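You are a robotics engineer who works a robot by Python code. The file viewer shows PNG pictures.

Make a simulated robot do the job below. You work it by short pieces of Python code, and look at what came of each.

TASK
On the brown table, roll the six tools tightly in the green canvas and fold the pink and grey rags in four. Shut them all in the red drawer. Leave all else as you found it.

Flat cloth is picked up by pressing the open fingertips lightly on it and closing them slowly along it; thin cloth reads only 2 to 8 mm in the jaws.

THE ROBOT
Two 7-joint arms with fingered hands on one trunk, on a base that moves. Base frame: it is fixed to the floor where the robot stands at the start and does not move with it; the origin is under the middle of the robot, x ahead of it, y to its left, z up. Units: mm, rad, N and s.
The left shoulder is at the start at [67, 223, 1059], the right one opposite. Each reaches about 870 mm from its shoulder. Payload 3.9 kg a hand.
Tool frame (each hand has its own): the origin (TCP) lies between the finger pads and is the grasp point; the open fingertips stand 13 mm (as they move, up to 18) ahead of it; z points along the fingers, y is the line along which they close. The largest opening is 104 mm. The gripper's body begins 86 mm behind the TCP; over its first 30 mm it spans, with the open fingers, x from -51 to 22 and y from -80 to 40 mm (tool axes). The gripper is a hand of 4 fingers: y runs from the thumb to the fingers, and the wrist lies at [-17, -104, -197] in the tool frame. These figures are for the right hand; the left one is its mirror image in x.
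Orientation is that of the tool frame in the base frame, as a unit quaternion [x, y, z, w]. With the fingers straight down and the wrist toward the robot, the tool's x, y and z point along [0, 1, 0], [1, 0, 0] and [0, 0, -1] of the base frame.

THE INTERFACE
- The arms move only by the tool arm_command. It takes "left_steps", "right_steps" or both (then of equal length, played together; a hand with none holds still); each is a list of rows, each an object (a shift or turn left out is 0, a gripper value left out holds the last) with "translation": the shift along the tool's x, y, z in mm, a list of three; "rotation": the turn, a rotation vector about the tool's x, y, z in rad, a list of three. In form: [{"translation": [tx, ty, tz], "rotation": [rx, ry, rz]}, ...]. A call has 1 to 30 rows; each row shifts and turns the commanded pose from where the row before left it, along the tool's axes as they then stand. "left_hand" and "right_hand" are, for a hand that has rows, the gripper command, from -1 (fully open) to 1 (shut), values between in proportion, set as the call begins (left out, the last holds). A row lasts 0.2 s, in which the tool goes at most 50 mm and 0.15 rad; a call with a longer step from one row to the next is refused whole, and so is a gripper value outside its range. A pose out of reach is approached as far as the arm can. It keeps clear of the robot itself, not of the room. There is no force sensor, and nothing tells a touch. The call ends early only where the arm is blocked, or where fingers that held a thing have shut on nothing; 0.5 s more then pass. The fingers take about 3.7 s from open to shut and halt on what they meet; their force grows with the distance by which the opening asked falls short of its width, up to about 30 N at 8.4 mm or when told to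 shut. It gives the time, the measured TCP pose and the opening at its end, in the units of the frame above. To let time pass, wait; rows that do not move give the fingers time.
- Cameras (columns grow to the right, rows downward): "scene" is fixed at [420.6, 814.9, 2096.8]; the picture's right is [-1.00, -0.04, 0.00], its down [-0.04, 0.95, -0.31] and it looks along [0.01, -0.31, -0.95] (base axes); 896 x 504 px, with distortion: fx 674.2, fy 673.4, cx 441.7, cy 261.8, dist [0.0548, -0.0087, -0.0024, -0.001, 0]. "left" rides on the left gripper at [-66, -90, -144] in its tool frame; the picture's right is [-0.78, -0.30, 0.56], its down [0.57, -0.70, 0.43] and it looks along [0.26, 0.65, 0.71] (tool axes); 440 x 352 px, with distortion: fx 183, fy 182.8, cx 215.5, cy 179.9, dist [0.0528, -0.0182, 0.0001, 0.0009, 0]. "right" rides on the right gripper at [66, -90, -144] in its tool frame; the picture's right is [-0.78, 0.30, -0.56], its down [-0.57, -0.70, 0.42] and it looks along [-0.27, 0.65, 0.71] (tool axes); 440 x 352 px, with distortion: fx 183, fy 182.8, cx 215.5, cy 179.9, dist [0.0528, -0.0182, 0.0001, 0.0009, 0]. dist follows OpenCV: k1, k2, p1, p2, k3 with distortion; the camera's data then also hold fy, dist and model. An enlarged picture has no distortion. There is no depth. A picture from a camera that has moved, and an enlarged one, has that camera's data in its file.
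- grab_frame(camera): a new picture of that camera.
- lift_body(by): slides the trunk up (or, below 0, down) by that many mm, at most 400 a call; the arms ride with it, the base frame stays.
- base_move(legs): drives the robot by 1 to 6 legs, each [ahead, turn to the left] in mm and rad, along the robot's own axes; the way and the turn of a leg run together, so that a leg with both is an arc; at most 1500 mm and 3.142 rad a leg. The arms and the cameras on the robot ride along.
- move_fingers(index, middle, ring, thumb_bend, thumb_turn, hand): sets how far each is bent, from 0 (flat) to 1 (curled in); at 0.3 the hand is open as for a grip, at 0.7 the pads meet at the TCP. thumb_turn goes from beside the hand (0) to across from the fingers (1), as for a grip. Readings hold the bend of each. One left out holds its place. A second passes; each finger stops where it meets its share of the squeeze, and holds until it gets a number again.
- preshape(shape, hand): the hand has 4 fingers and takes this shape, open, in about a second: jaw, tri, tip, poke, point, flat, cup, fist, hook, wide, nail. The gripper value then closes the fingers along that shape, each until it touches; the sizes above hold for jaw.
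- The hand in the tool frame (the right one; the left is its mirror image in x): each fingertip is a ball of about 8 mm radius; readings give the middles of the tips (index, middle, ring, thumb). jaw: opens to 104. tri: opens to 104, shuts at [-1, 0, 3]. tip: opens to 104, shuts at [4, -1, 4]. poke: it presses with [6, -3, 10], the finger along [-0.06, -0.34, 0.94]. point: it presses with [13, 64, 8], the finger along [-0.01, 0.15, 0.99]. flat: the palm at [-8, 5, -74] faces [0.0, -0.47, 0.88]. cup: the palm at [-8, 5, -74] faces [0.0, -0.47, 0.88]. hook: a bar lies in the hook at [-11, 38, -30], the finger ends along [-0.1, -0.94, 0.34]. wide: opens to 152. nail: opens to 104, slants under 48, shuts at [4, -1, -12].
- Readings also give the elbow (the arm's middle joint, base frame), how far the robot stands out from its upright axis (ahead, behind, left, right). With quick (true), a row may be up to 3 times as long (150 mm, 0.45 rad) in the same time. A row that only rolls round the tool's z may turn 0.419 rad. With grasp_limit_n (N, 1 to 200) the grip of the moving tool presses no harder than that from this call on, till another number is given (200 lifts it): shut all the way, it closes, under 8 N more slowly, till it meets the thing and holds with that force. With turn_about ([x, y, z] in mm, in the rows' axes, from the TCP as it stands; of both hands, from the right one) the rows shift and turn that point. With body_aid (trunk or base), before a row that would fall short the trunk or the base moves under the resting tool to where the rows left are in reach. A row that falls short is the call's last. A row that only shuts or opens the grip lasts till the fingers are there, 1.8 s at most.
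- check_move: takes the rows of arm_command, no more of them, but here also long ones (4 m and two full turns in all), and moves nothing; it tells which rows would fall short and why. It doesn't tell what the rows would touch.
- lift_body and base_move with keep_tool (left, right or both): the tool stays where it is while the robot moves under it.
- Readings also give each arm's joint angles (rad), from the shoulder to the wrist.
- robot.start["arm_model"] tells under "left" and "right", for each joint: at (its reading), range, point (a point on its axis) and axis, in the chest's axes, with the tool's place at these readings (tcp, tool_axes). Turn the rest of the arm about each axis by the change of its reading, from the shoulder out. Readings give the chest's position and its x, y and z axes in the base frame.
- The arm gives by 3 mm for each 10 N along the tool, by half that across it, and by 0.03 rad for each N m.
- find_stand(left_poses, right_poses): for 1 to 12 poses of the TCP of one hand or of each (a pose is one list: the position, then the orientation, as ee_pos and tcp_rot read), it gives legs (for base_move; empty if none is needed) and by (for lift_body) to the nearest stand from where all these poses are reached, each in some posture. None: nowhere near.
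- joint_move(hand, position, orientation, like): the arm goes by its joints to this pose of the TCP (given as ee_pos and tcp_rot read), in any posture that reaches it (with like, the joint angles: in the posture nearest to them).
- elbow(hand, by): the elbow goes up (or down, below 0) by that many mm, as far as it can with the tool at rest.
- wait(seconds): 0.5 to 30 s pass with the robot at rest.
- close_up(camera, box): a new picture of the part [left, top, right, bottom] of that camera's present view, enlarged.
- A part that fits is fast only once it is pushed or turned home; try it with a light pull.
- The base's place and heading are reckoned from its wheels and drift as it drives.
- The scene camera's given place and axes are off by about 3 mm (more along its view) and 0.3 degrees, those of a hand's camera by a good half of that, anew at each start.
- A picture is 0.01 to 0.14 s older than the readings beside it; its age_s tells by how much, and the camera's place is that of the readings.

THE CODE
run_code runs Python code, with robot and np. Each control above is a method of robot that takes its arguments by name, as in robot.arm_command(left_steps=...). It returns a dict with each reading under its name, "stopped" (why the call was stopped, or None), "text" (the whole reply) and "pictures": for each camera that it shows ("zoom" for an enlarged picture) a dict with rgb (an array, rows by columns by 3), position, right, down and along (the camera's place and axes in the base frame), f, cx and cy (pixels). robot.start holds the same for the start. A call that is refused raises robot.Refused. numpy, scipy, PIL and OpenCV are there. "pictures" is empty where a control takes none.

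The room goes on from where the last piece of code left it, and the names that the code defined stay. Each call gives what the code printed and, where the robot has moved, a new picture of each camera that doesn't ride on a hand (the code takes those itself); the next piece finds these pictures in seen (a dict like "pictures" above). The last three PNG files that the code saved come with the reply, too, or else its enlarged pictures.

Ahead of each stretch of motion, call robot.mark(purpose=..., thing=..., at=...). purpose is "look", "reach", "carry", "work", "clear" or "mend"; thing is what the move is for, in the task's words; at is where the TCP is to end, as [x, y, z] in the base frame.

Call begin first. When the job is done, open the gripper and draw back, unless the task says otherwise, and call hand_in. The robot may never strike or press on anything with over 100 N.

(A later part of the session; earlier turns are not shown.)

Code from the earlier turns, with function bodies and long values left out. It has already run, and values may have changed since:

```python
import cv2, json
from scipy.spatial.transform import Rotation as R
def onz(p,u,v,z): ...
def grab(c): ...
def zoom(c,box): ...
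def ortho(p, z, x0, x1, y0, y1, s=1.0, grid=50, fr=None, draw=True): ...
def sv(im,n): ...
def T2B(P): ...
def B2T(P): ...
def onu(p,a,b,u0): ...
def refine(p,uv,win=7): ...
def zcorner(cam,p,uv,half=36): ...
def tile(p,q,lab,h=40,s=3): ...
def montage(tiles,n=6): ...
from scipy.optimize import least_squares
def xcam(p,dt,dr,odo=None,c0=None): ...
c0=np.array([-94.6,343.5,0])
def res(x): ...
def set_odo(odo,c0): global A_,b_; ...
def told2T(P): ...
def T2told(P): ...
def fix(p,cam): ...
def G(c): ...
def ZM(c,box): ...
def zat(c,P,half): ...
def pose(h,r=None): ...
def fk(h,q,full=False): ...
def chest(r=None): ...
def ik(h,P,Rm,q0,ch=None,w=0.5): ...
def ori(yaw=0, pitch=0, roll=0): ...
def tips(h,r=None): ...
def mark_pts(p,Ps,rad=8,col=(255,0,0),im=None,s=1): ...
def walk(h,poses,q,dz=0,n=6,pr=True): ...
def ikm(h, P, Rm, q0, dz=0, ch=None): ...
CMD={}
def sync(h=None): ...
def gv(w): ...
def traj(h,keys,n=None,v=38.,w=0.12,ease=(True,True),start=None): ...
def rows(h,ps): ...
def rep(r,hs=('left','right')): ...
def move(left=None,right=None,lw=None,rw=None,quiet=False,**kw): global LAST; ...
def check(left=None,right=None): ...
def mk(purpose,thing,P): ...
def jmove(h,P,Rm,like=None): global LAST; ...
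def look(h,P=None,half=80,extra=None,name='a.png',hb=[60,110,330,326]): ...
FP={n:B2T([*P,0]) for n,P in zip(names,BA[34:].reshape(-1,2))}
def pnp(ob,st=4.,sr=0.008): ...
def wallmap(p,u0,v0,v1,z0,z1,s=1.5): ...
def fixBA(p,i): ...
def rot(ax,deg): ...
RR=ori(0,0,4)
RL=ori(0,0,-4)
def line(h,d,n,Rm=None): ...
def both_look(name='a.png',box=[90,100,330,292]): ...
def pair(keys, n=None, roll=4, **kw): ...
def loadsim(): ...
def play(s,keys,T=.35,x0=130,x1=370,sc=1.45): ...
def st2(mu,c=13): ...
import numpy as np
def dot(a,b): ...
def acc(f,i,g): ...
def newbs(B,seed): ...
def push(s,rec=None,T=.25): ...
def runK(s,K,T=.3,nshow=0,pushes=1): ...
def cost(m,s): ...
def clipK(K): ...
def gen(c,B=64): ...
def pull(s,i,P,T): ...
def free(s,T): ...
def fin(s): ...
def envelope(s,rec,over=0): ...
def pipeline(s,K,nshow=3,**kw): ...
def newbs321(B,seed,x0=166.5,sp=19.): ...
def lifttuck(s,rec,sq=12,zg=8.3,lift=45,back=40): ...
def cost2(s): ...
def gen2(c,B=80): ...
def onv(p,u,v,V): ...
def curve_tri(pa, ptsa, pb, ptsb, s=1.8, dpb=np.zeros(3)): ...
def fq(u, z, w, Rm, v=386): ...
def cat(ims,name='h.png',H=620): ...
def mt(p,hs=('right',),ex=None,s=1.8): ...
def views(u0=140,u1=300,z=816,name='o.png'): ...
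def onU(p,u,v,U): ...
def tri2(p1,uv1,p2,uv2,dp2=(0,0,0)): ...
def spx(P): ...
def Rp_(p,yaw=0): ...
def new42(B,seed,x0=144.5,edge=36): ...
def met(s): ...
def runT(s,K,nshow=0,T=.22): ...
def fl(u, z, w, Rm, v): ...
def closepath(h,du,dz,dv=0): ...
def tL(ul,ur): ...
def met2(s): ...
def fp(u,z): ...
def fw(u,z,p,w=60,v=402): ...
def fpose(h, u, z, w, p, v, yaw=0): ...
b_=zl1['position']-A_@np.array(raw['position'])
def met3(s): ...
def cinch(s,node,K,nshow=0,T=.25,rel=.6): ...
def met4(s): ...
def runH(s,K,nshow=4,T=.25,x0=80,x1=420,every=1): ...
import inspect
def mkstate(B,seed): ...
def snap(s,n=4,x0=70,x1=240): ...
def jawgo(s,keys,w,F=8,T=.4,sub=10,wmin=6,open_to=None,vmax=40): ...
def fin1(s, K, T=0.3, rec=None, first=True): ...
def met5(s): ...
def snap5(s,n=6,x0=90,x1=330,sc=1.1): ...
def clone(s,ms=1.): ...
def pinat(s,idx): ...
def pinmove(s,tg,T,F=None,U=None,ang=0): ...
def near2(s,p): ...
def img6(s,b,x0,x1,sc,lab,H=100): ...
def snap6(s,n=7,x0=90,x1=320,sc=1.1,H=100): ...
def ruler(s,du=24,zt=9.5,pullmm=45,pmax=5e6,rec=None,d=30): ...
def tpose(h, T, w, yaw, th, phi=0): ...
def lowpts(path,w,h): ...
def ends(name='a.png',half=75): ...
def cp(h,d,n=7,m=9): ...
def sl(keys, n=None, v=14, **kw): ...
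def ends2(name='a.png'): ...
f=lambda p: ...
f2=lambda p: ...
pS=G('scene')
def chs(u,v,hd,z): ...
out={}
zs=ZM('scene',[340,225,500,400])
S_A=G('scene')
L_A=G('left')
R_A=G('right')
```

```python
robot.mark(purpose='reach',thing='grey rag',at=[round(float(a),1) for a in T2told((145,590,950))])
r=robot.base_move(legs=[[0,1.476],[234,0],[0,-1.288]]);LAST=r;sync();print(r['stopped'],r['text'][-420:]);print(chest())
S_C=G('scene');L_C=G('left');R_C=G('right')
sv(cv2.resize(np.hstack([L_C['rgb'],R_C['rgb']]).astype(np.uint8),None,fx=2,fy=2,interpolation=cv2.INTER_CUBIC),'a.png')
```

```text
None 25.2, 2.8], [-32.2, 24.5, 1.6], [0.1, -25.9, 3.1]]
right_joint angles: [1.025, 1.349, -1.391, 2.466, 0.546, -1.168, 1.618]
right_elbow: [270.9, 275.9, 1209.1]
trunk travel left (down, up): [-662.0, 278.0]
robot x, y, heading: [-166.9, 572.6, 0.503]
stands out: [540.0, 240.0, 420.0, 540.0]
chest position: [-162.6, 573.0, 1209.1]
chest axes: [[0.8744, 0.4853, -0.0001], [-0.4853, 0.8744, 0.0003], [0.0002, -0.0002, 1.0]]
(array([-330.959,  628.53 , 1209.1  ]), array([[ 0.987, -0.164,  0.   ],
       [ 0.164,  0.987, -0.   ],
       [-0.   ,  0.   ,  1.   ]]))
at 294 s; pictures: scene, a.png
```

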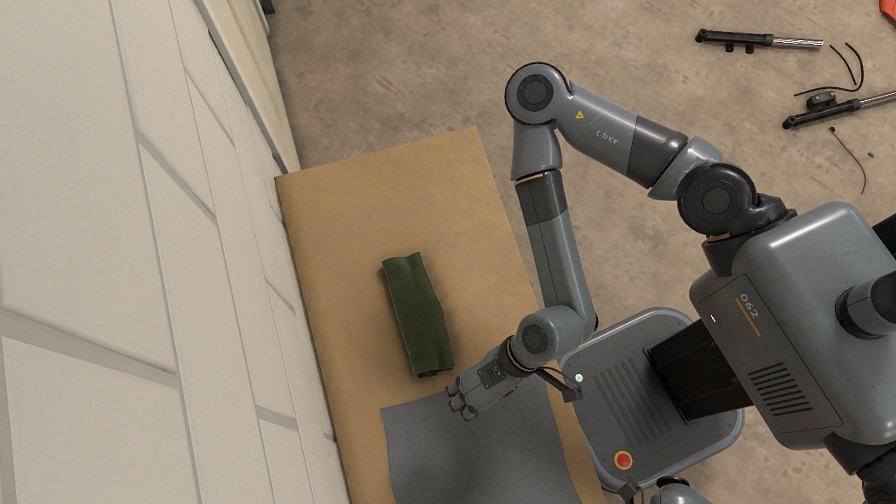

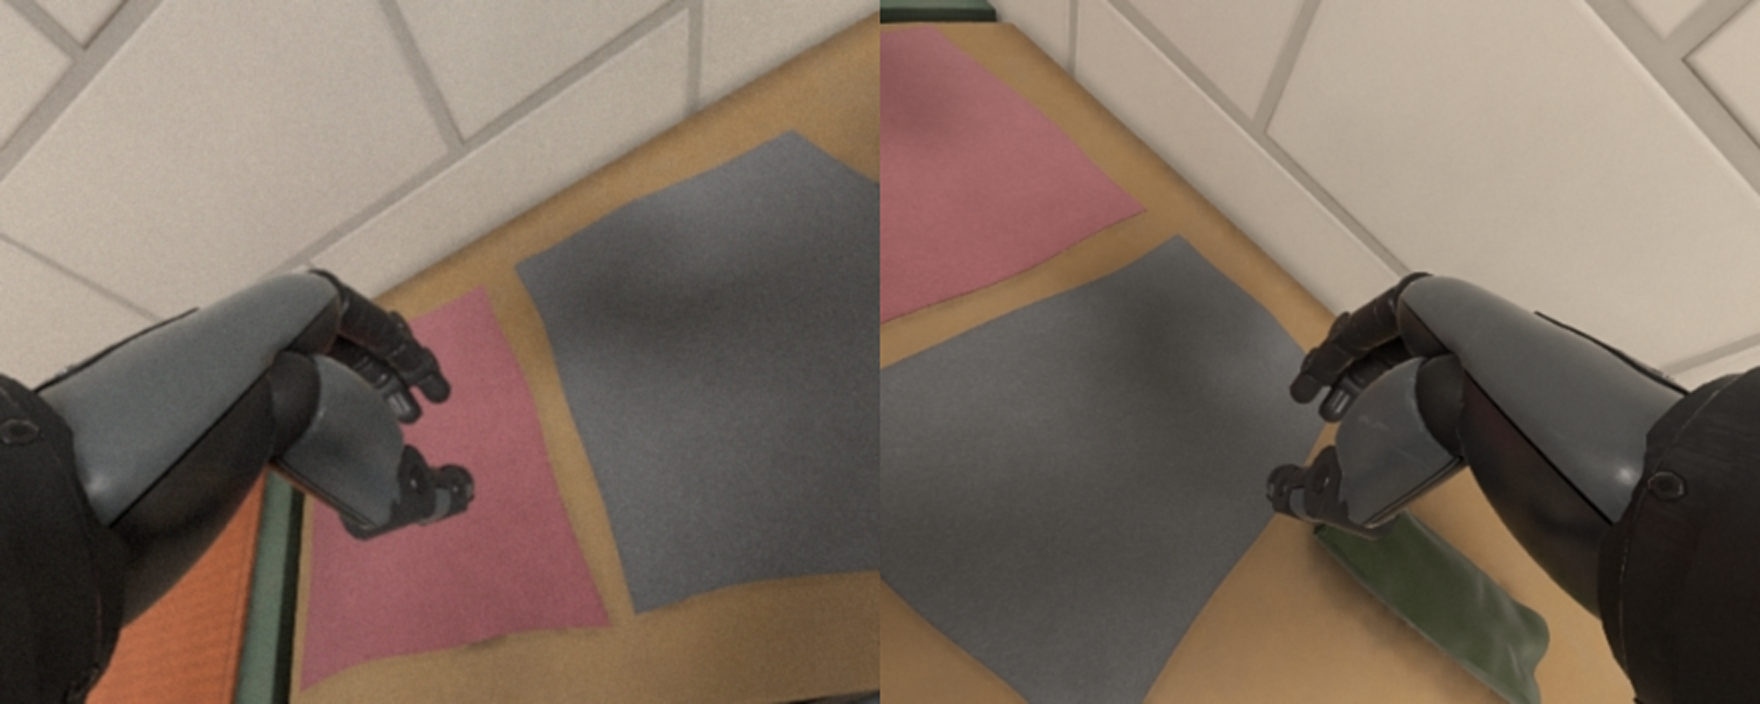

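```python
def blob(p,uv,fn,r=9):
    im=np.asarray(p['rgb']).astype(float);x,y=int(uv[0]),int(uv[1]);w=fn(im[y-r:y+r+1,x-r:x+r+1]);w=np.clip(w,0,None)
    yy,xx=np.mgrid[y-r:y+r+1,x-r:x+r+1];return np.array([(w*xx).sum(),(w*yy).sum()])/w.sum()
fy=lambda a:np.clip(a[...,0]-a[...,2]-35,0,30); fw=lambda a:np.clip(a[...,1]-135,0,40)
A1=onz(S_A,*blob(S_A,(589,366),fy,13),255);A2=onz(S_A,*blob(S_A,(562,286),fw,6),248)
C1=onz(S_C,*blob(S_C,(623,460),fy,13),255);C2=onz(S_C,*blob(S_C,(579,378),fw,6),248)
print(A1,A2,C1,C2,np.linalg.norm(A1-A2),np.linalg.norm(C1-C2))
an=lambda d:np.degrees(np.arctan2(d[1],d[0]))
dh=an(C1-C2)-an(A1-A2);cA=np.array([-345.4,390.8,0]);cC=(C1+C2)/2-rot('z',dh)@((A1+A2)/2-cA)
print('true chest',cC.round(1),'heading',dh-1.146,' told',chest()[0],an(chest()[1][:,0]))
for nm,p,uv in [('GFL',L_C,(516,266)),('GFR',L_C,(791,129)),('GNL',L_C,(636,614)),('PFR',L_C,(485,285)),('PNR',L_C,(610,626)),('PNL',L_C,(300,693)),('GFL',R_C,(1179-880,234)),('PFR',R_C,(1147-880,210))]:
    q=onz(p,uv[0]/2-.25,uv[1]/2-.25,802);print(nm,q.round(1),(q-FP[nm]).round(1))
print(onz(R_C,(937-880)/2,27/2,802))
```

```text
code181:4: RuntimeWarning: invalid value encountered in divide
  yy,xx=np.mgrid[y-r:y+r+1,x-r:x+r+1];return np.array([(w*xx).sum(),(w*yy).sum()])/w.sum()
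[-191.949  523.475  255.   ] [nan nan nan] [-195.395  763.185  255.   ] [-160.554  529.302  248.   ] nan 236.56735433320344
true chest [nan nan nan] heading nan  told [-330.959  628.53  1209.1  ] 9.412236357153851
GFL [347.1 784.5 802. ] [-15.  10.   0.]
GFR [336.3 541.1 802. ] [-13.8  18.4   0. ]
GNL [ 32.8 804.6 802. ] [-10.3   8.6   0. ]
PFR [343.5 823.2 802. ] [-15.7  11.1   0. ]
PNR [ 29.2 821.5 802. ] [-10.5  10.    0. ]
PNL [  21.4 1075.9  802. ] [-14.   12.3   0. ]
GFL [344.1 784.3 802. ] [-18.    9.8   0. ]
PFR [339.3 822.3 802. ] [-19.9  10.1   0. ]
[ 335.82  1072.467  802.   ]
at 294 s; pictures: none, as the robot has not moved
```

```python
A1=onz(pS,*blob(pS,(589,366),fy,13),255);A2=onz(pS,*blob(pS,(562,286),fw,6),248)
print(A1,A2,np.linalg.norm(A1-A2))
dh=an(C1-C2)-an(A1-A2);cC=(C1+C2)/2-rot('z',dh)@((A1+A2)/2-cA)
print('true chest',cC.round(1),'heading',dh-1.146,' told',chest()[0],an(chest()[1][:,0]))
# image registration of the base top as a check
oa=ortho(pS,246,-420,-90,180,610,1.5,draw=False)
def regis(x):
    Rz=rot('z',x[2]);fr=lambda P:(P-cA*[1,1,0])@Rz.T+[x[0],x[1],0]
    return ortho(S_C,246,-420,-90,180,610,1.5,fr=fr,draw=False)
gg=lambda im:cv2.GaussianBlur(im.astype(np.float32).mean(2),(0,0),1.5)-cv2.GaussianBlur(im.astype(np.float32).mean(2),(0,0),8)
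mask=np.zeros(oa.shape[:2],bool);mask[:0]=1
H_,W_=mask.shape;uu=-90-np.arange(H_)/1.5;vv=610-np.arange(W_)/1.5
mask=(uu[:,None]<-215)&(uu[:,None]>-385)&(vv[None]>200)&(vv[None]<590)&~((uu[:,None]>-250)&(vv[None]>490))
so=least_squares(lambda x:(gg(regis(x))-gg(oa))[mask][::3],[cC[0],cC[1],dh],x_scale=[1,1,.3],diff_step=None,jac='3-point',max_nfev=1)
from scipy.optimize import minimize
so=minimize(lambda x:np.abs((gg(regis(x))-gg(oa))[mask]).mean(),[cC[0],cC[1],dh],method='Nelder-Mead',options=dict(initial_simplex=np.array([cC[0],cC[1],dh])+np.vstack([np.zeros(3),np.diag([2,2,.5])]),xatol=.05))
print(so.x,so.x[2]-1.146)
sv(np.hstack([oa,regis(so.x)]),'a.png')
```

```text
[-197.328  506.062  255.   ] [-202.283  268.339  248.   ] 237.87796629855623
true chest [-322.1  625.3    0. ] heading 8.520690009971815  told [-330.959  628.53  1209.1  ] 9.412236357153851
[-321.509  625.209    9.858] 8.712365601654113
at 294 s; pictures: a.png
```

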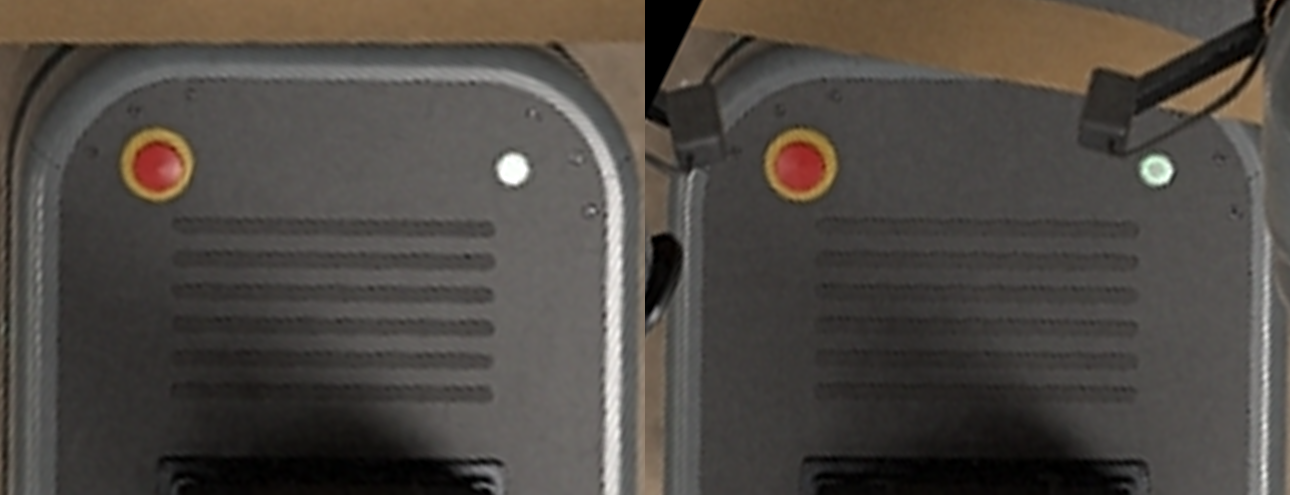

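```python
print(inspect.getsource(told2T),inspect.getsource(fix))
c=chest()[0]*[1,1,0];Rz=rot('z',-0.68);B_SAVE_A=(A_.copy(),b_.copy())
A_=Rz@A_;b_=Rz@(b_-c)+c+[11,-3.3,0];B_SAVE=(A_.copy(),b_.copy());sync();print(chest())
L_C=G('left');R_C=G('right')
def corner(cam,P,half=14,z=802):
    p=zat(cam,P,half);return p
ims=[]
for cam,nm in [('left','GFR'),('left','GFL'),('left','GNL'),('left','PFR'),('right','GFL'),('right','PFR')]:
    p=zat(cam,FP[nm],30);o=ortho(p,802,FP[nm][0]-30,FP[nm][0]+30,FP[nm][1]-30,FP[nm][1]+30,5,grid=10);ims.append(o)
sv(np.hstack(ims),'a.png')
sv(np.hstack([ortho(L_C,802,-20,450,480,1120,1.3),ortho(R_C,802,-20,450,480,1120,1.3)]),'b.png')
```

```text
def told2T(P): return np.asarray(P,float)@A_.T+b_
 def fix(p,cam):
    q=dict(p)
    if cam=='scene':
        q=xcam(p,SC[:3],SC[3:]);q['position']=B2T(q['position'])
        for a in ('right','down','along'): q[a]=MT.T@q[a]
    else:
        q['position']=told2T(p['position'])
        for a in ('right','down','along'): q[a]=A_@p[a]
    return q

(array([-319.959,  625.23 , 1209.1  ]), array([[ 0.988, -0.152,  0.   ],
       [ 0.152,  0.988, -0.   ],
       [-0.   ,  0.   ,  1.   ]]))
at 294 s; pictures: a.png, b.png
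```

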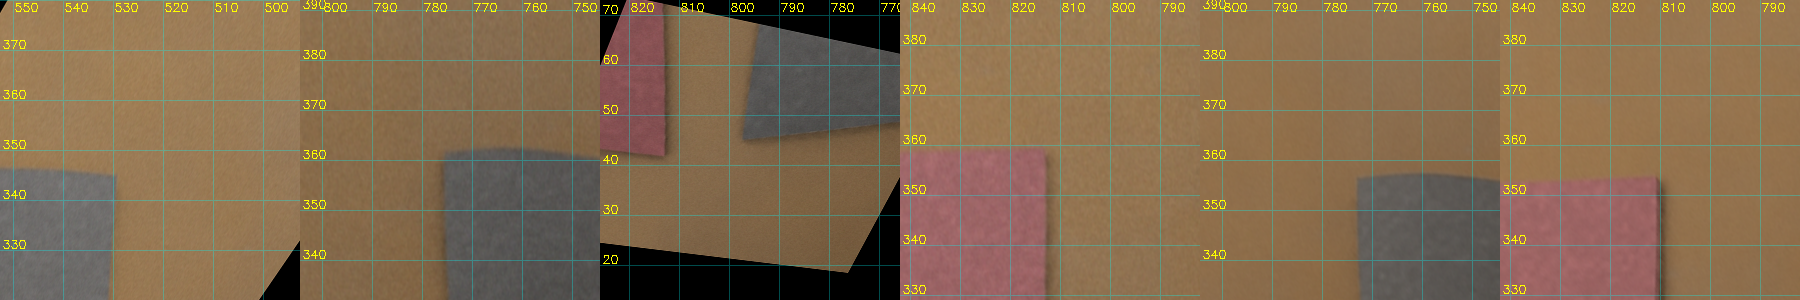

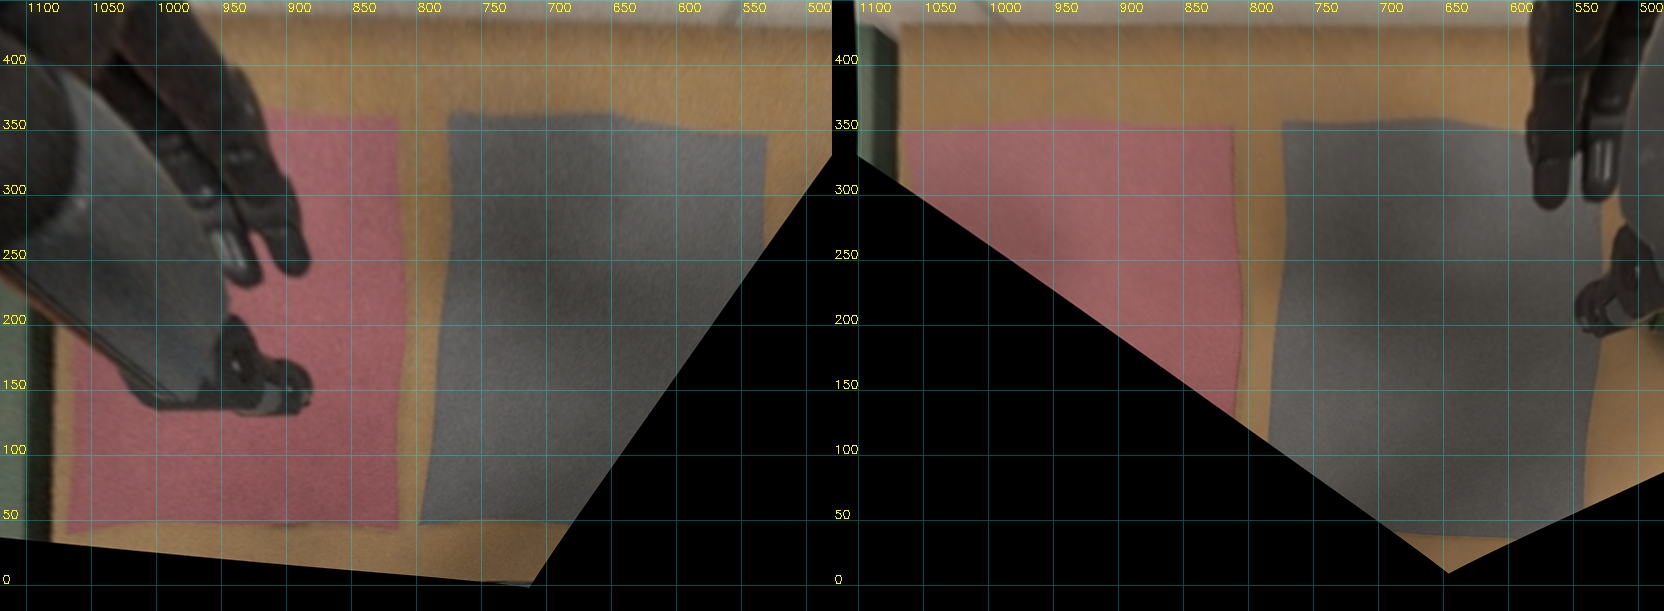

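```python
W0=30
def cpose(h,Pm,w,yaw=0,pit=0,z=812):
    # told TCP so that the middle between index and middle tips (told) is at Pm (u,v)
    Rm=rot('z',yaw)@rot('y',pit)@(RR if h=='right' else RL);d=Rm@np.array([0,w/2+8,0.]);return (np.array([Pm[0]-d[0],Pm[1]-d[1],z]),Rm)
er=cpose('right',(345,548),W0,z=835);el=cpose('left',(360,750),W0,z=835)
pr=traj('right',[((260,555,905),ori(4,0,4)),er],v=40);pl=traj('left',[((250,775,905),ori(4,0,-4)),el],n=len(pr))
check(pl,pr);mk('reach','grey rag',er[0]);move(pl,pr,lw=W0,rw=W0)
def cl(name='a.png',half=60,z=802,s=5):
    o=[];ps={}
    for h in ('left','right'):
        P=pose(h)[0];p=zat(h,(P[0],P[1],z),half);ps[h]=p
        im=ortho(p,z,P[0]-60,P[0]+60,P[1]-70,P[1]+70,s,grid=10)
        for t in tips(h): cv2.circle(im,(int((P[1]+70-t[1])*s),int((P[0]+60-t[0])*s)),int(7*s),(255,0,0),1)
        o.append(im)
    sv(np.hstack(o),name);return ps
ps=cl();both_look('b.png')
```

```text
every row is in reach
left fingertips at the last pose, as now bent (base frame): [[436.0, 917.0, 832.0], [429.0, 936.0, 832.0], [422.0, 956.0, 832.0], [387.0, 909.0, 832.0]]
right fingertips at the last pose, as now bent (base frame): [[485.0, 740.0, 832.0], [493.0, 722.0, 831.0], [499.0, 702.0, 832.0], [441.0, 714.0, 832.0]]
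t 295.5 stopped None
  left [336.6 750.  835.4] err [-0.4  0.   0.4] [ 0.1 -0.   0.2] w 31.4 q [ 0.64  0.23 -0.68  1.35  0.24 -1.13  0.69] 
    tips [[360.0, 740.2, 832.8], [358.1, 761.1, 831.8], [359.3, 781.0, 832.5], [313.4, 750.3, 832.6]]
  right [321.5 548.2 835.3] err [-0.5  0.2  0.3] [ 0.1 -0.1  0.2] w 29.7 q [ 0.96  1.04 -1.43  1.79  0.51 -0.93  1.57] 
    tips [[344.0, 557.2, 832.2], [344.6, 537.1, 830.6], [344.2, 518.1, 832.7], [297.2, 548.1, 832.5]]
at 296 s; pictures: scene, a.png, b.png
```

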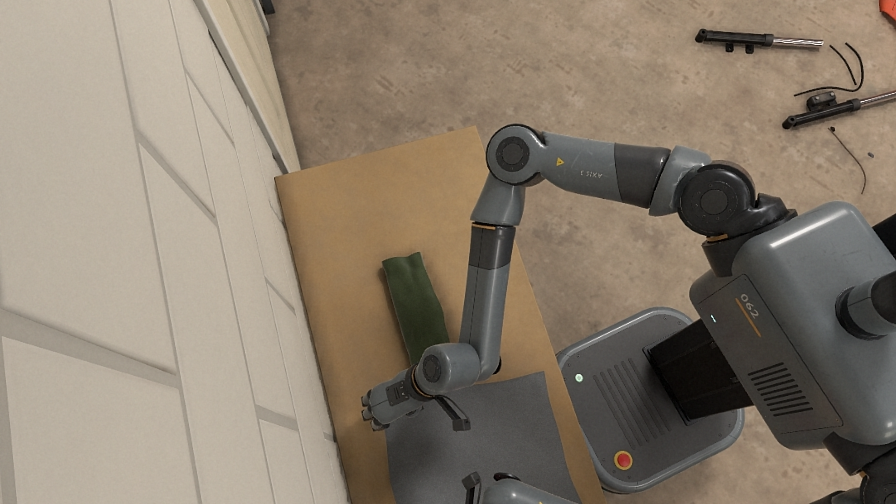

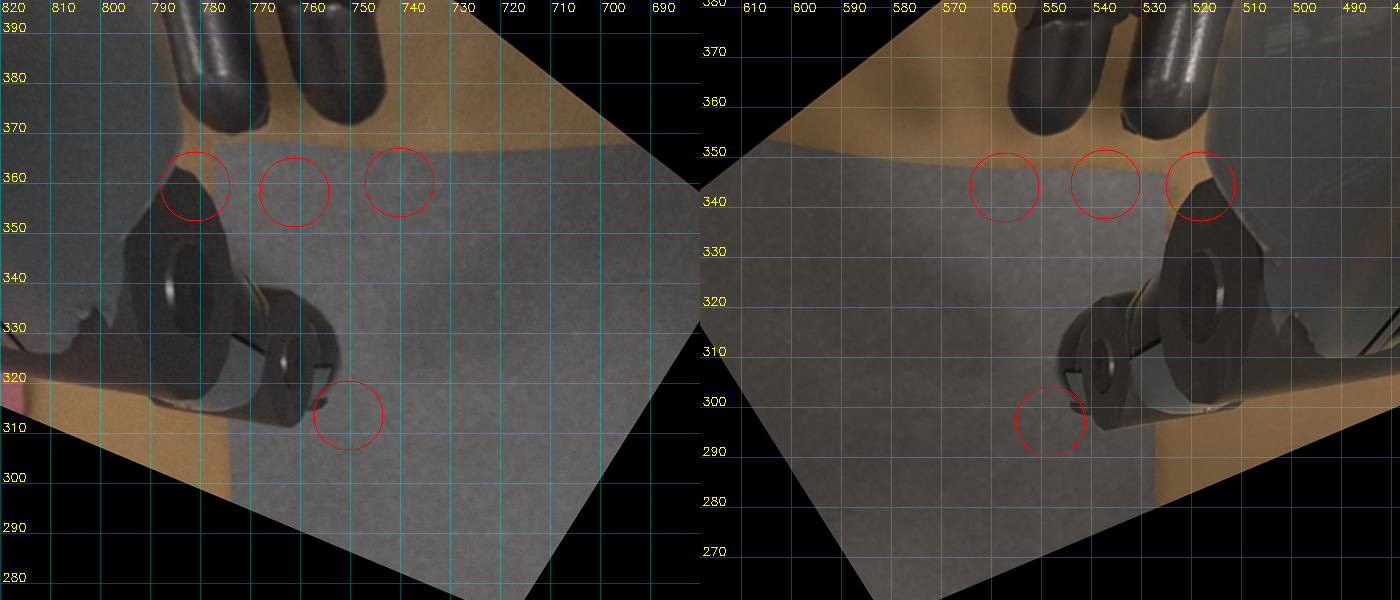

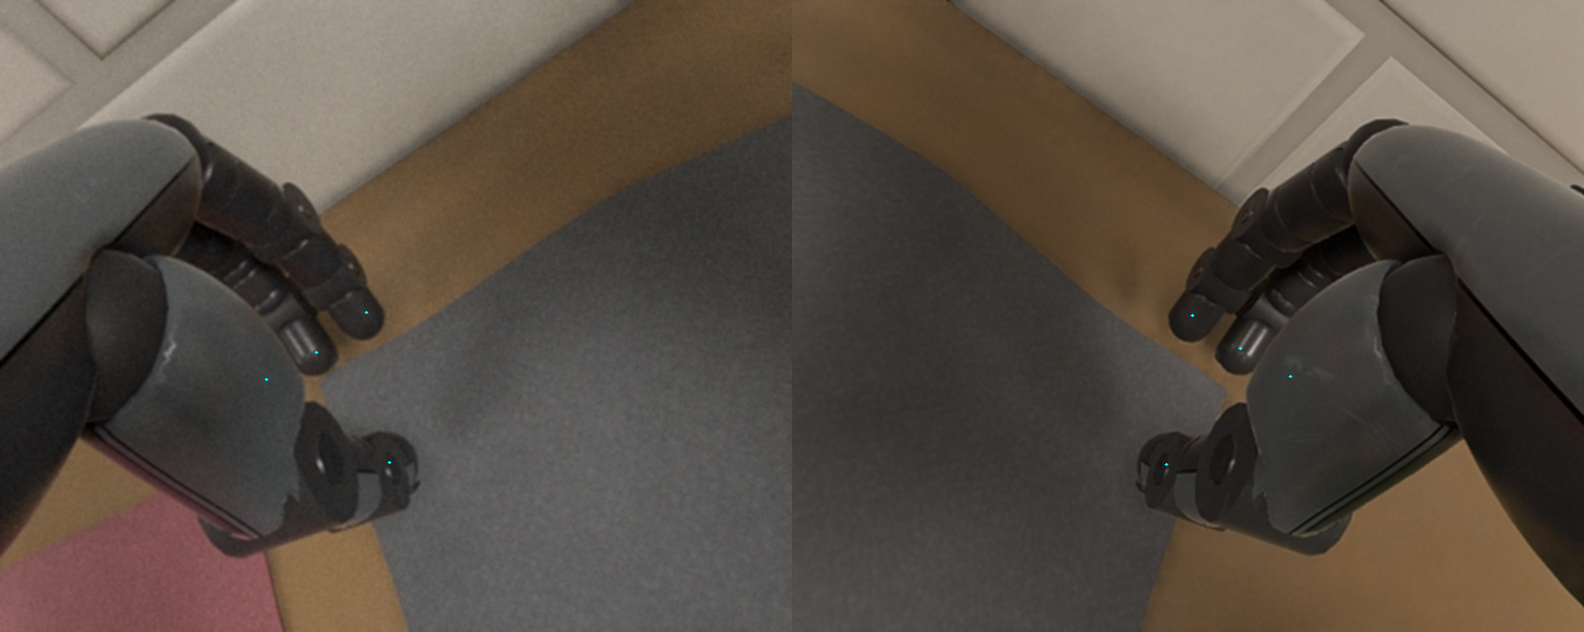

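```python
pl=traj('left',[(CMD['left'][0]+[3.5,2,811.5-835],None)],n=4);pr=traj('right',[(CMD['right'][0]+[0,0,812.5-835],None)],n=4)
mk('reach','grey rag',pr[-1][0]);move(pl,pr)
```

```text
t 296.8 stopped None
  left [340.2 752.  812.6] err [-0.3 -0.   1.1] [ 0.2 -0.1  0.2] w 31.4 q [ 0.64  0.22 -0.69  1.28  0.23 -1.06  0.7 ] 
    tips [[363.6, 742.2, 810.0], [361.7, 763.1, 809.0], [362.9, 782.9, 809.8], [317.0, 752.2, 809.7]]
  right [322.  548.  812.8] err [0.  0.  0.3] [ 0.1 -0.1  0.2] w 29.7 q [ 0.95  1.   -1.47  1.74  0.47 -0.9   1.6 ] 
    tips [[344.6, 557.0, 809.7], [345.2, 536.9, 808.1], [344.8, 517.9, 810.2], [297.7, 547.9, 810.0]]
at 297 s; pictures: scene
```

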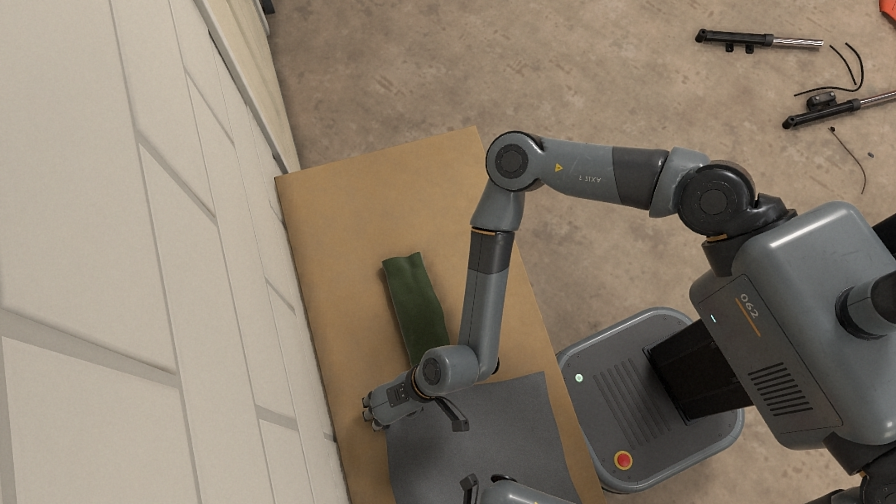

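```python
move(line('left',(0,0,-1.3),1),line('right',(0,0,-2.2),1))
_=both_look('b.png',[130,130,290,258])
```

```text
t 297.5 stopped None
  left [340.3 751.9 812.4] err [-0.2 -0.1  2.2] [ 0.3 -0.2  0.2] w 31.0 q [ 0.64  0.22 -0.69  1.28  0.23 -1.06  0.7 ] 
    tips [[363.7, 742.1, 809.8], [361.8, 763.1, 808.9], [363.0, 782.9, 809.7], [316.1, 751.8, 809.5]]
  right [321.6 548.2 811.7] err [-0.4  0.2  1.4] [ 0.1 -0.2  0.2] w 29.7 q [ 0.95  1.   -1.47  1.73  0.46 -0.9   1.61] 
    tips [[344.1, 557.2, 808.6], [344.7, 537.1, 807.1], [344.3, 518.1, 809.1], [297.3, 548.0, 808.8]]
at 297 s; pictures: scene, b.png
```

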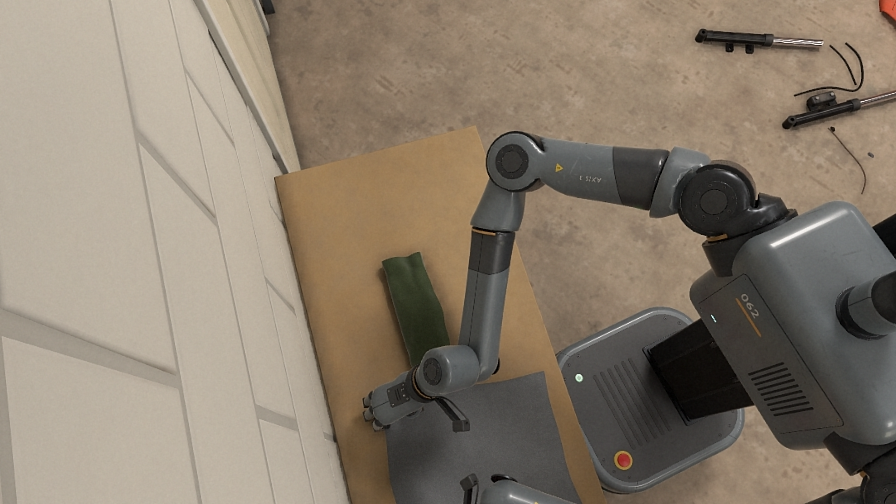

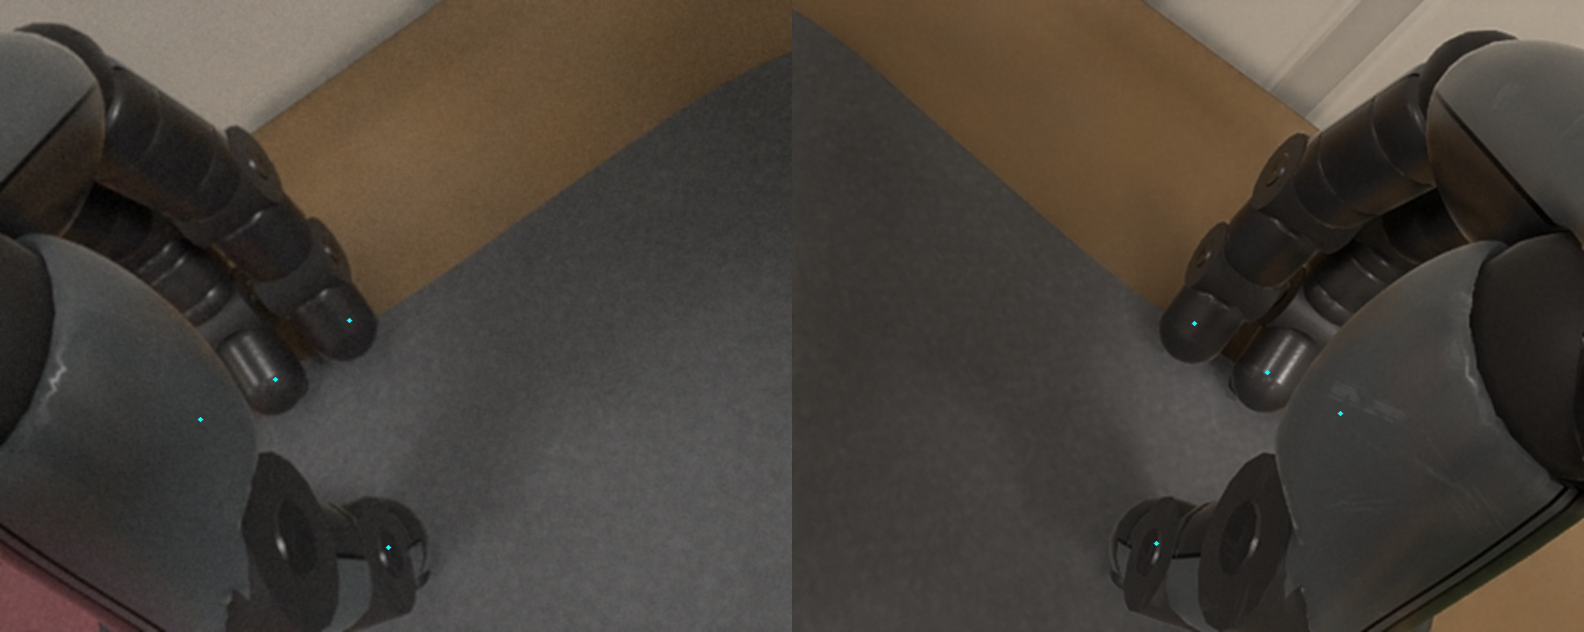

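```python
pl=closepath('left',-13,0.3);pr=closepath('right',-13,-0.3)
mk('work','grey rag',pr[-1][0]);move(pl,pr,lw=0,rw=0,grasp_limit_n=12)
def gaps():
    for h in ('left','right'):
        t=tips(h);print(h,np.linalg.norm(t[:3]-t[3],axis=1).round(1))
gaps();_=both_look('b.png',[130,130,290,258])
```

```text
t 299.4 stopped None
  left [327.4 751.7 813.4] err [-0.1 -0.3  2.9] [ 0.1 -0.2  0. ] w 0.0 q [ 0.6   0.23 -0.69  1.34  0.22 -1.08  0.7 ] 
    tips [[332.1, 743.9, 808.3], [331.9, 762.4, 808.2], [327.2, 781.3, 810.9], [317.1, 751.4, 809.5]]
  right [308.2 548.6 812.4] err [-0.8  0.6  2.4] [ 0.1 -0.2  0.2] w 0.0 q [ 0.93  1.02 -1.46  1.78  0.44 -0.92  1.63] 
    tips [[312.1, 555.2, 807.8], [314.2, 537.5, 807.6], [307.8, 519.6, 811.3], [297.4, 547.8, 808.7]]
left [16.8 18.4 31.6]
right [16.5 19.8 30.2]
at 299 s; pictures: scene, b.png
```

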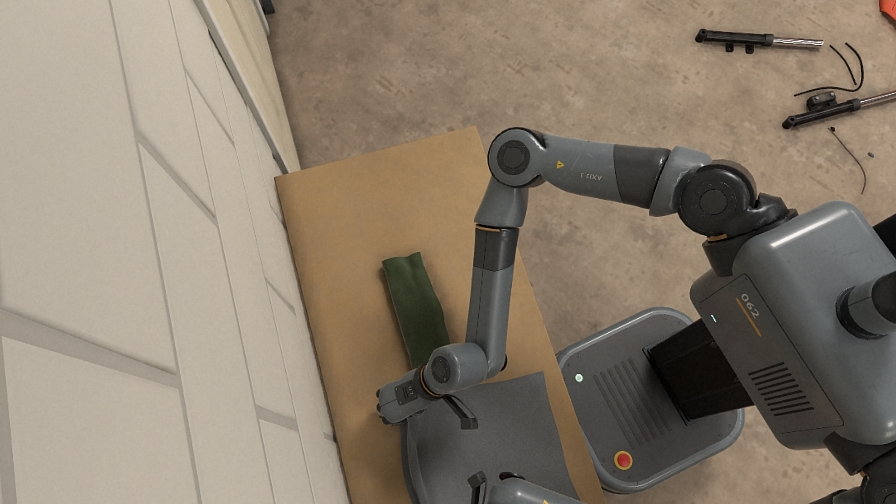

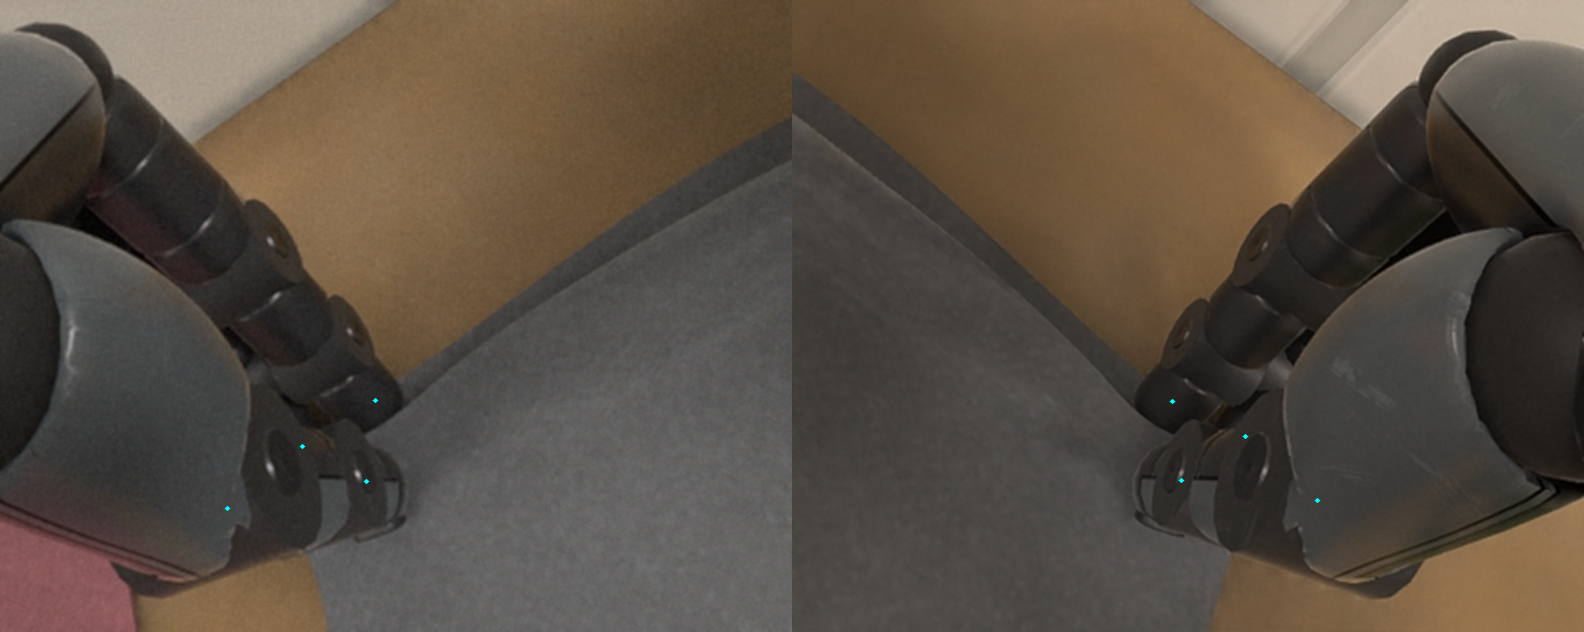

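```python
def arc(h,Pe,Re=None,H=86,n=22,prof=((.1,.36),(.3,.83),(.5,1),(.7,.83),(.9,.38))):
    Ps,Rs=CMD[h];Pe=np.array(Pe,float);Re=Rs if Re is None else Re;rv=R.from_matrix(Re@Rs.T).as_rotvec()
    ks=[(Ps+(Pe-Ps)*t+[0,0,H*k],R.from_rotvec(rv*t).as_matrix()@Rs) for t,k in prof]+[(Pe,Re)]
    return traj(h,ks,n=n)
AL=arc('left',(97,772,830),n=18);AR=arc('right',(79,566,830),n=18)
check(AL,AR);mk('work','grey rag',AR[-1][0]);move(AL[:4],AR[:4]);gaps()
_=both_look('b.png',[60,60,380,316])
```

```text
every row is in reach
left fingertips at the last pose, as now bent (base frame): [[184.0, 850.0, 826.0], [178.0, 867.0, 824.0], [167.0, 882.0, 827.0], [167.0, 851.0, 826.0]]
right fingertips at the last pose, as now bent (base frame): [[234.0, 664.0, 827.0], [241.0, 647.0, 826.0], [242.0, 628.0, 828.0], [222.0, 651.0, 826.0]]
t 300.8 stopped None
  left [291.  755.6 858.6] err [-0.3  0.4 -0.1] [0.2 0.  0.2] w 0.0 q [ 0.52  0.31 -0.67  1.62  0.22 -1.26  0.72] 
    tips [[295.3, 748.6, 855.5], [295.5, 766.3, 853.4], [290.7, 785.2, 856.1], [282.4, 755.4, 854.4]]
  right [272.8 550.9 857.8] err [-0.2  0.1 -0.4] [ 0.1 -0.1  0.2] w 0.0 q [ 0.94  1.14 -1.43  2.01  0.46 -1.04  1.65] 
    tips [[276.4, 558.0, 854.2], [278.8, 539.8, 853.0], [272.4, 521.9, 856.7], [264.1, 550.1, 853.8]]
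left [14.6 17.  31. ]
right [14.7 17.9 29.5]
at 301 s; pictures: scene, b.png
```

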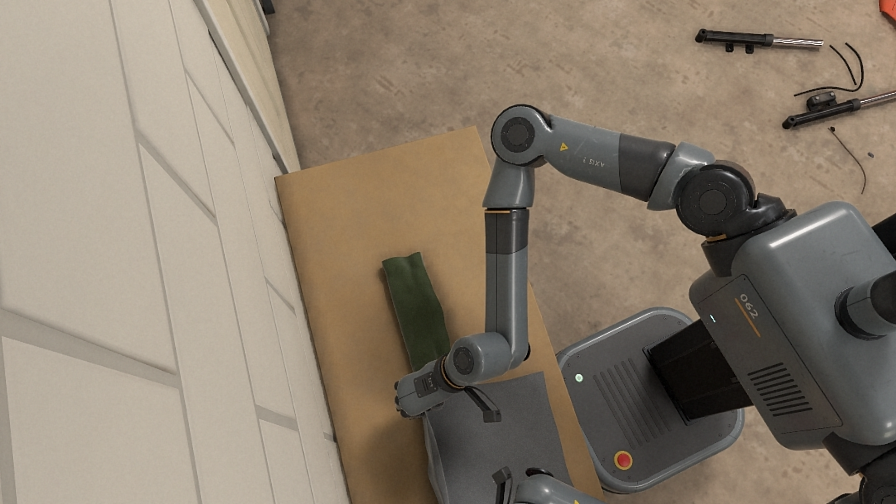

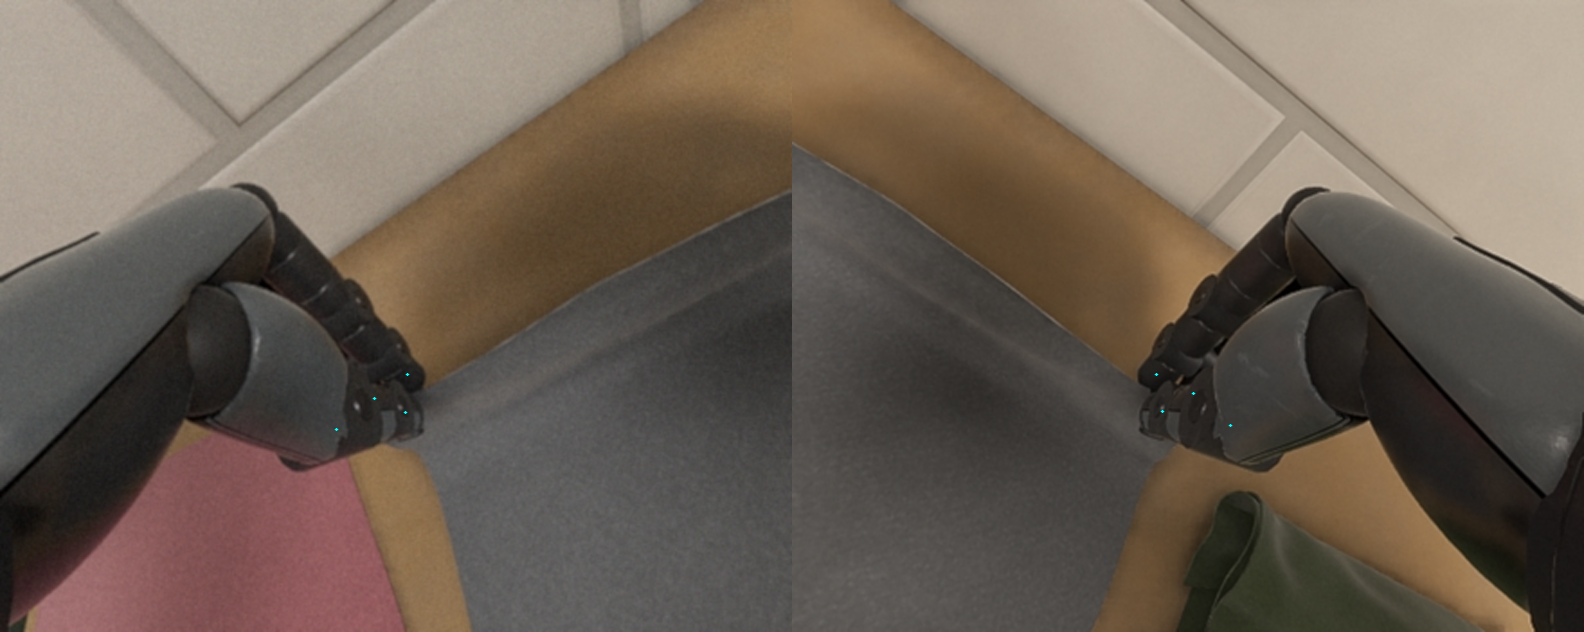

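```python
move(AL[4:],AR[4:]);gaps()
_=both_look('b.png',[60,60,380,316])
zs=ZM('scene',[420,350,640,504]);sv(ortho(zs,805,0,260,500,780,3.5,grid=20),'a.png')
```

```text
t 304.2 stopped None
  left [ 96.4 771.9 829.3] err [-0.6 -0.1 -0.7] [ 0.2  0.  -0.3] w 0.0 q [-0.03  0.53 -0.76  2.23 -0.04 -1.3   0.8 ] 
    tips [[100.6, 764.9, 826.2], [100.9, 782.6, 824.1], [96.3, 801.5, 826.8], [87.2, 772.9, 825.2]]
  right [ 78.4 565.9 829.8] err [-0.6 -0.1 -0.2] [ 0.3 -0.1 -0. ] w 0.0 q [ 0.7   1.18 -1.62  2.44 -0.01 -1.36  1.95] 
    tips [[82.1, 573.0, 826.2], [84.4, 554.9, 825.0], [78.0, 537.0, 828.6], [69.6, 566.1, 825.7]]
left [15.7 16.9 30.1]
right [14.3 18.6 30.4]
at 304 s; pictures: scene, b.png, a.png
```

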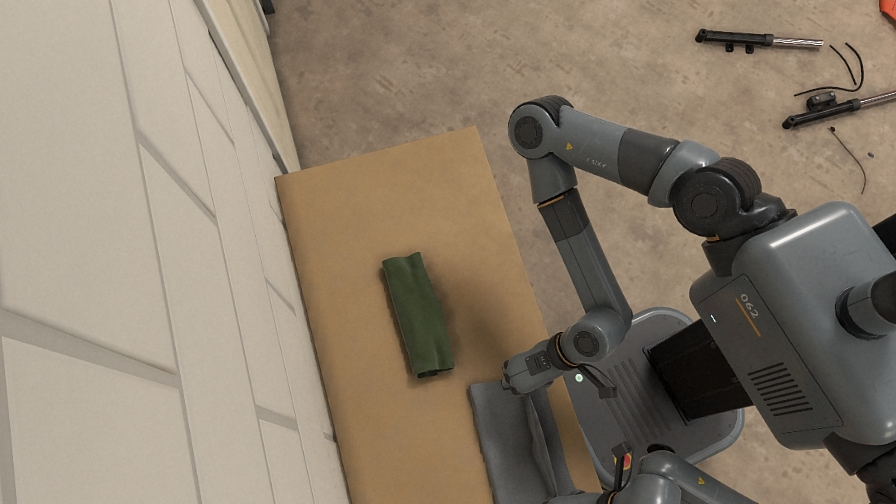

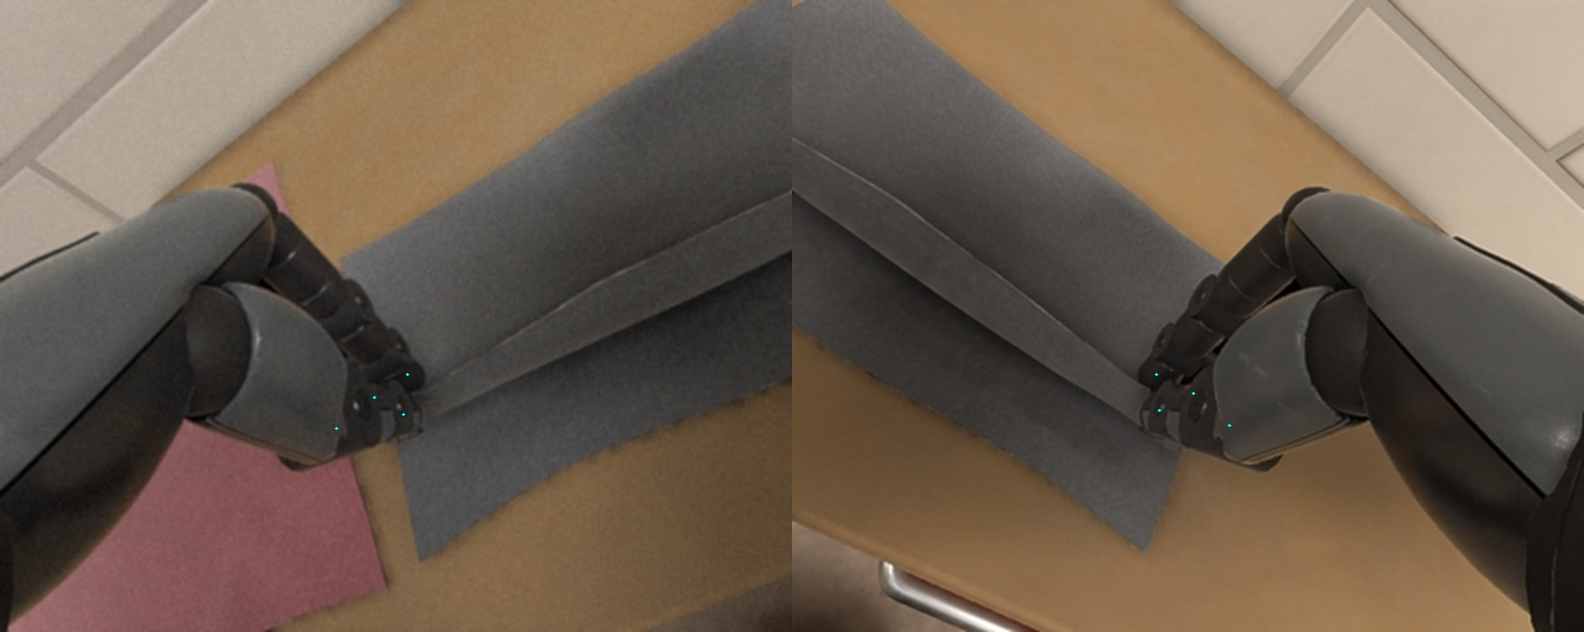

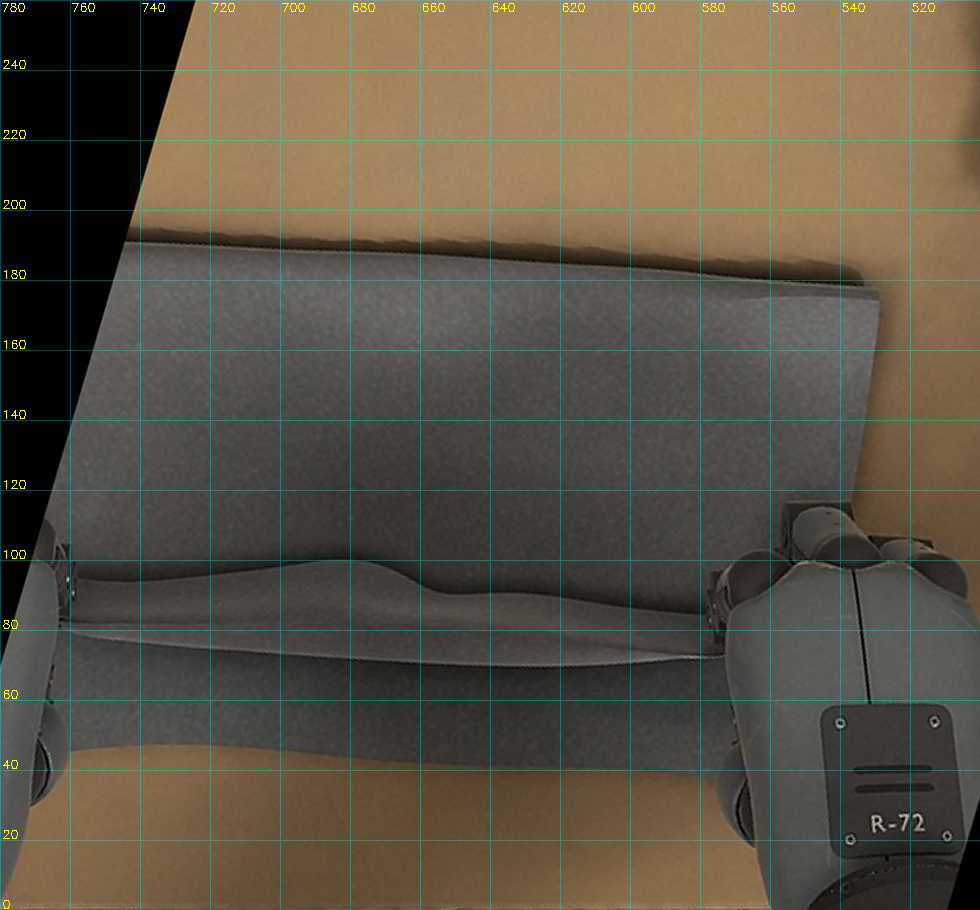

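```python
a=G('right');b=G('left')
sv(np.hstack([ortho(b,802,0,260,560,830,3,grid=20),ortho(a,802,0,260,500,770,3,grid=20)]),'a.png')
zr=ZM('right',[40,40,240,200]);zl=ZM('left',[200,40,400,200])
z1=ZM('scene',[460,372,520,406]);cat([f(zl),f(zr)],'b.png',640);sv(z1['rgb'],'c.png')
```

```text
at 304 s; pictures: a.png, b.png, c.png
```

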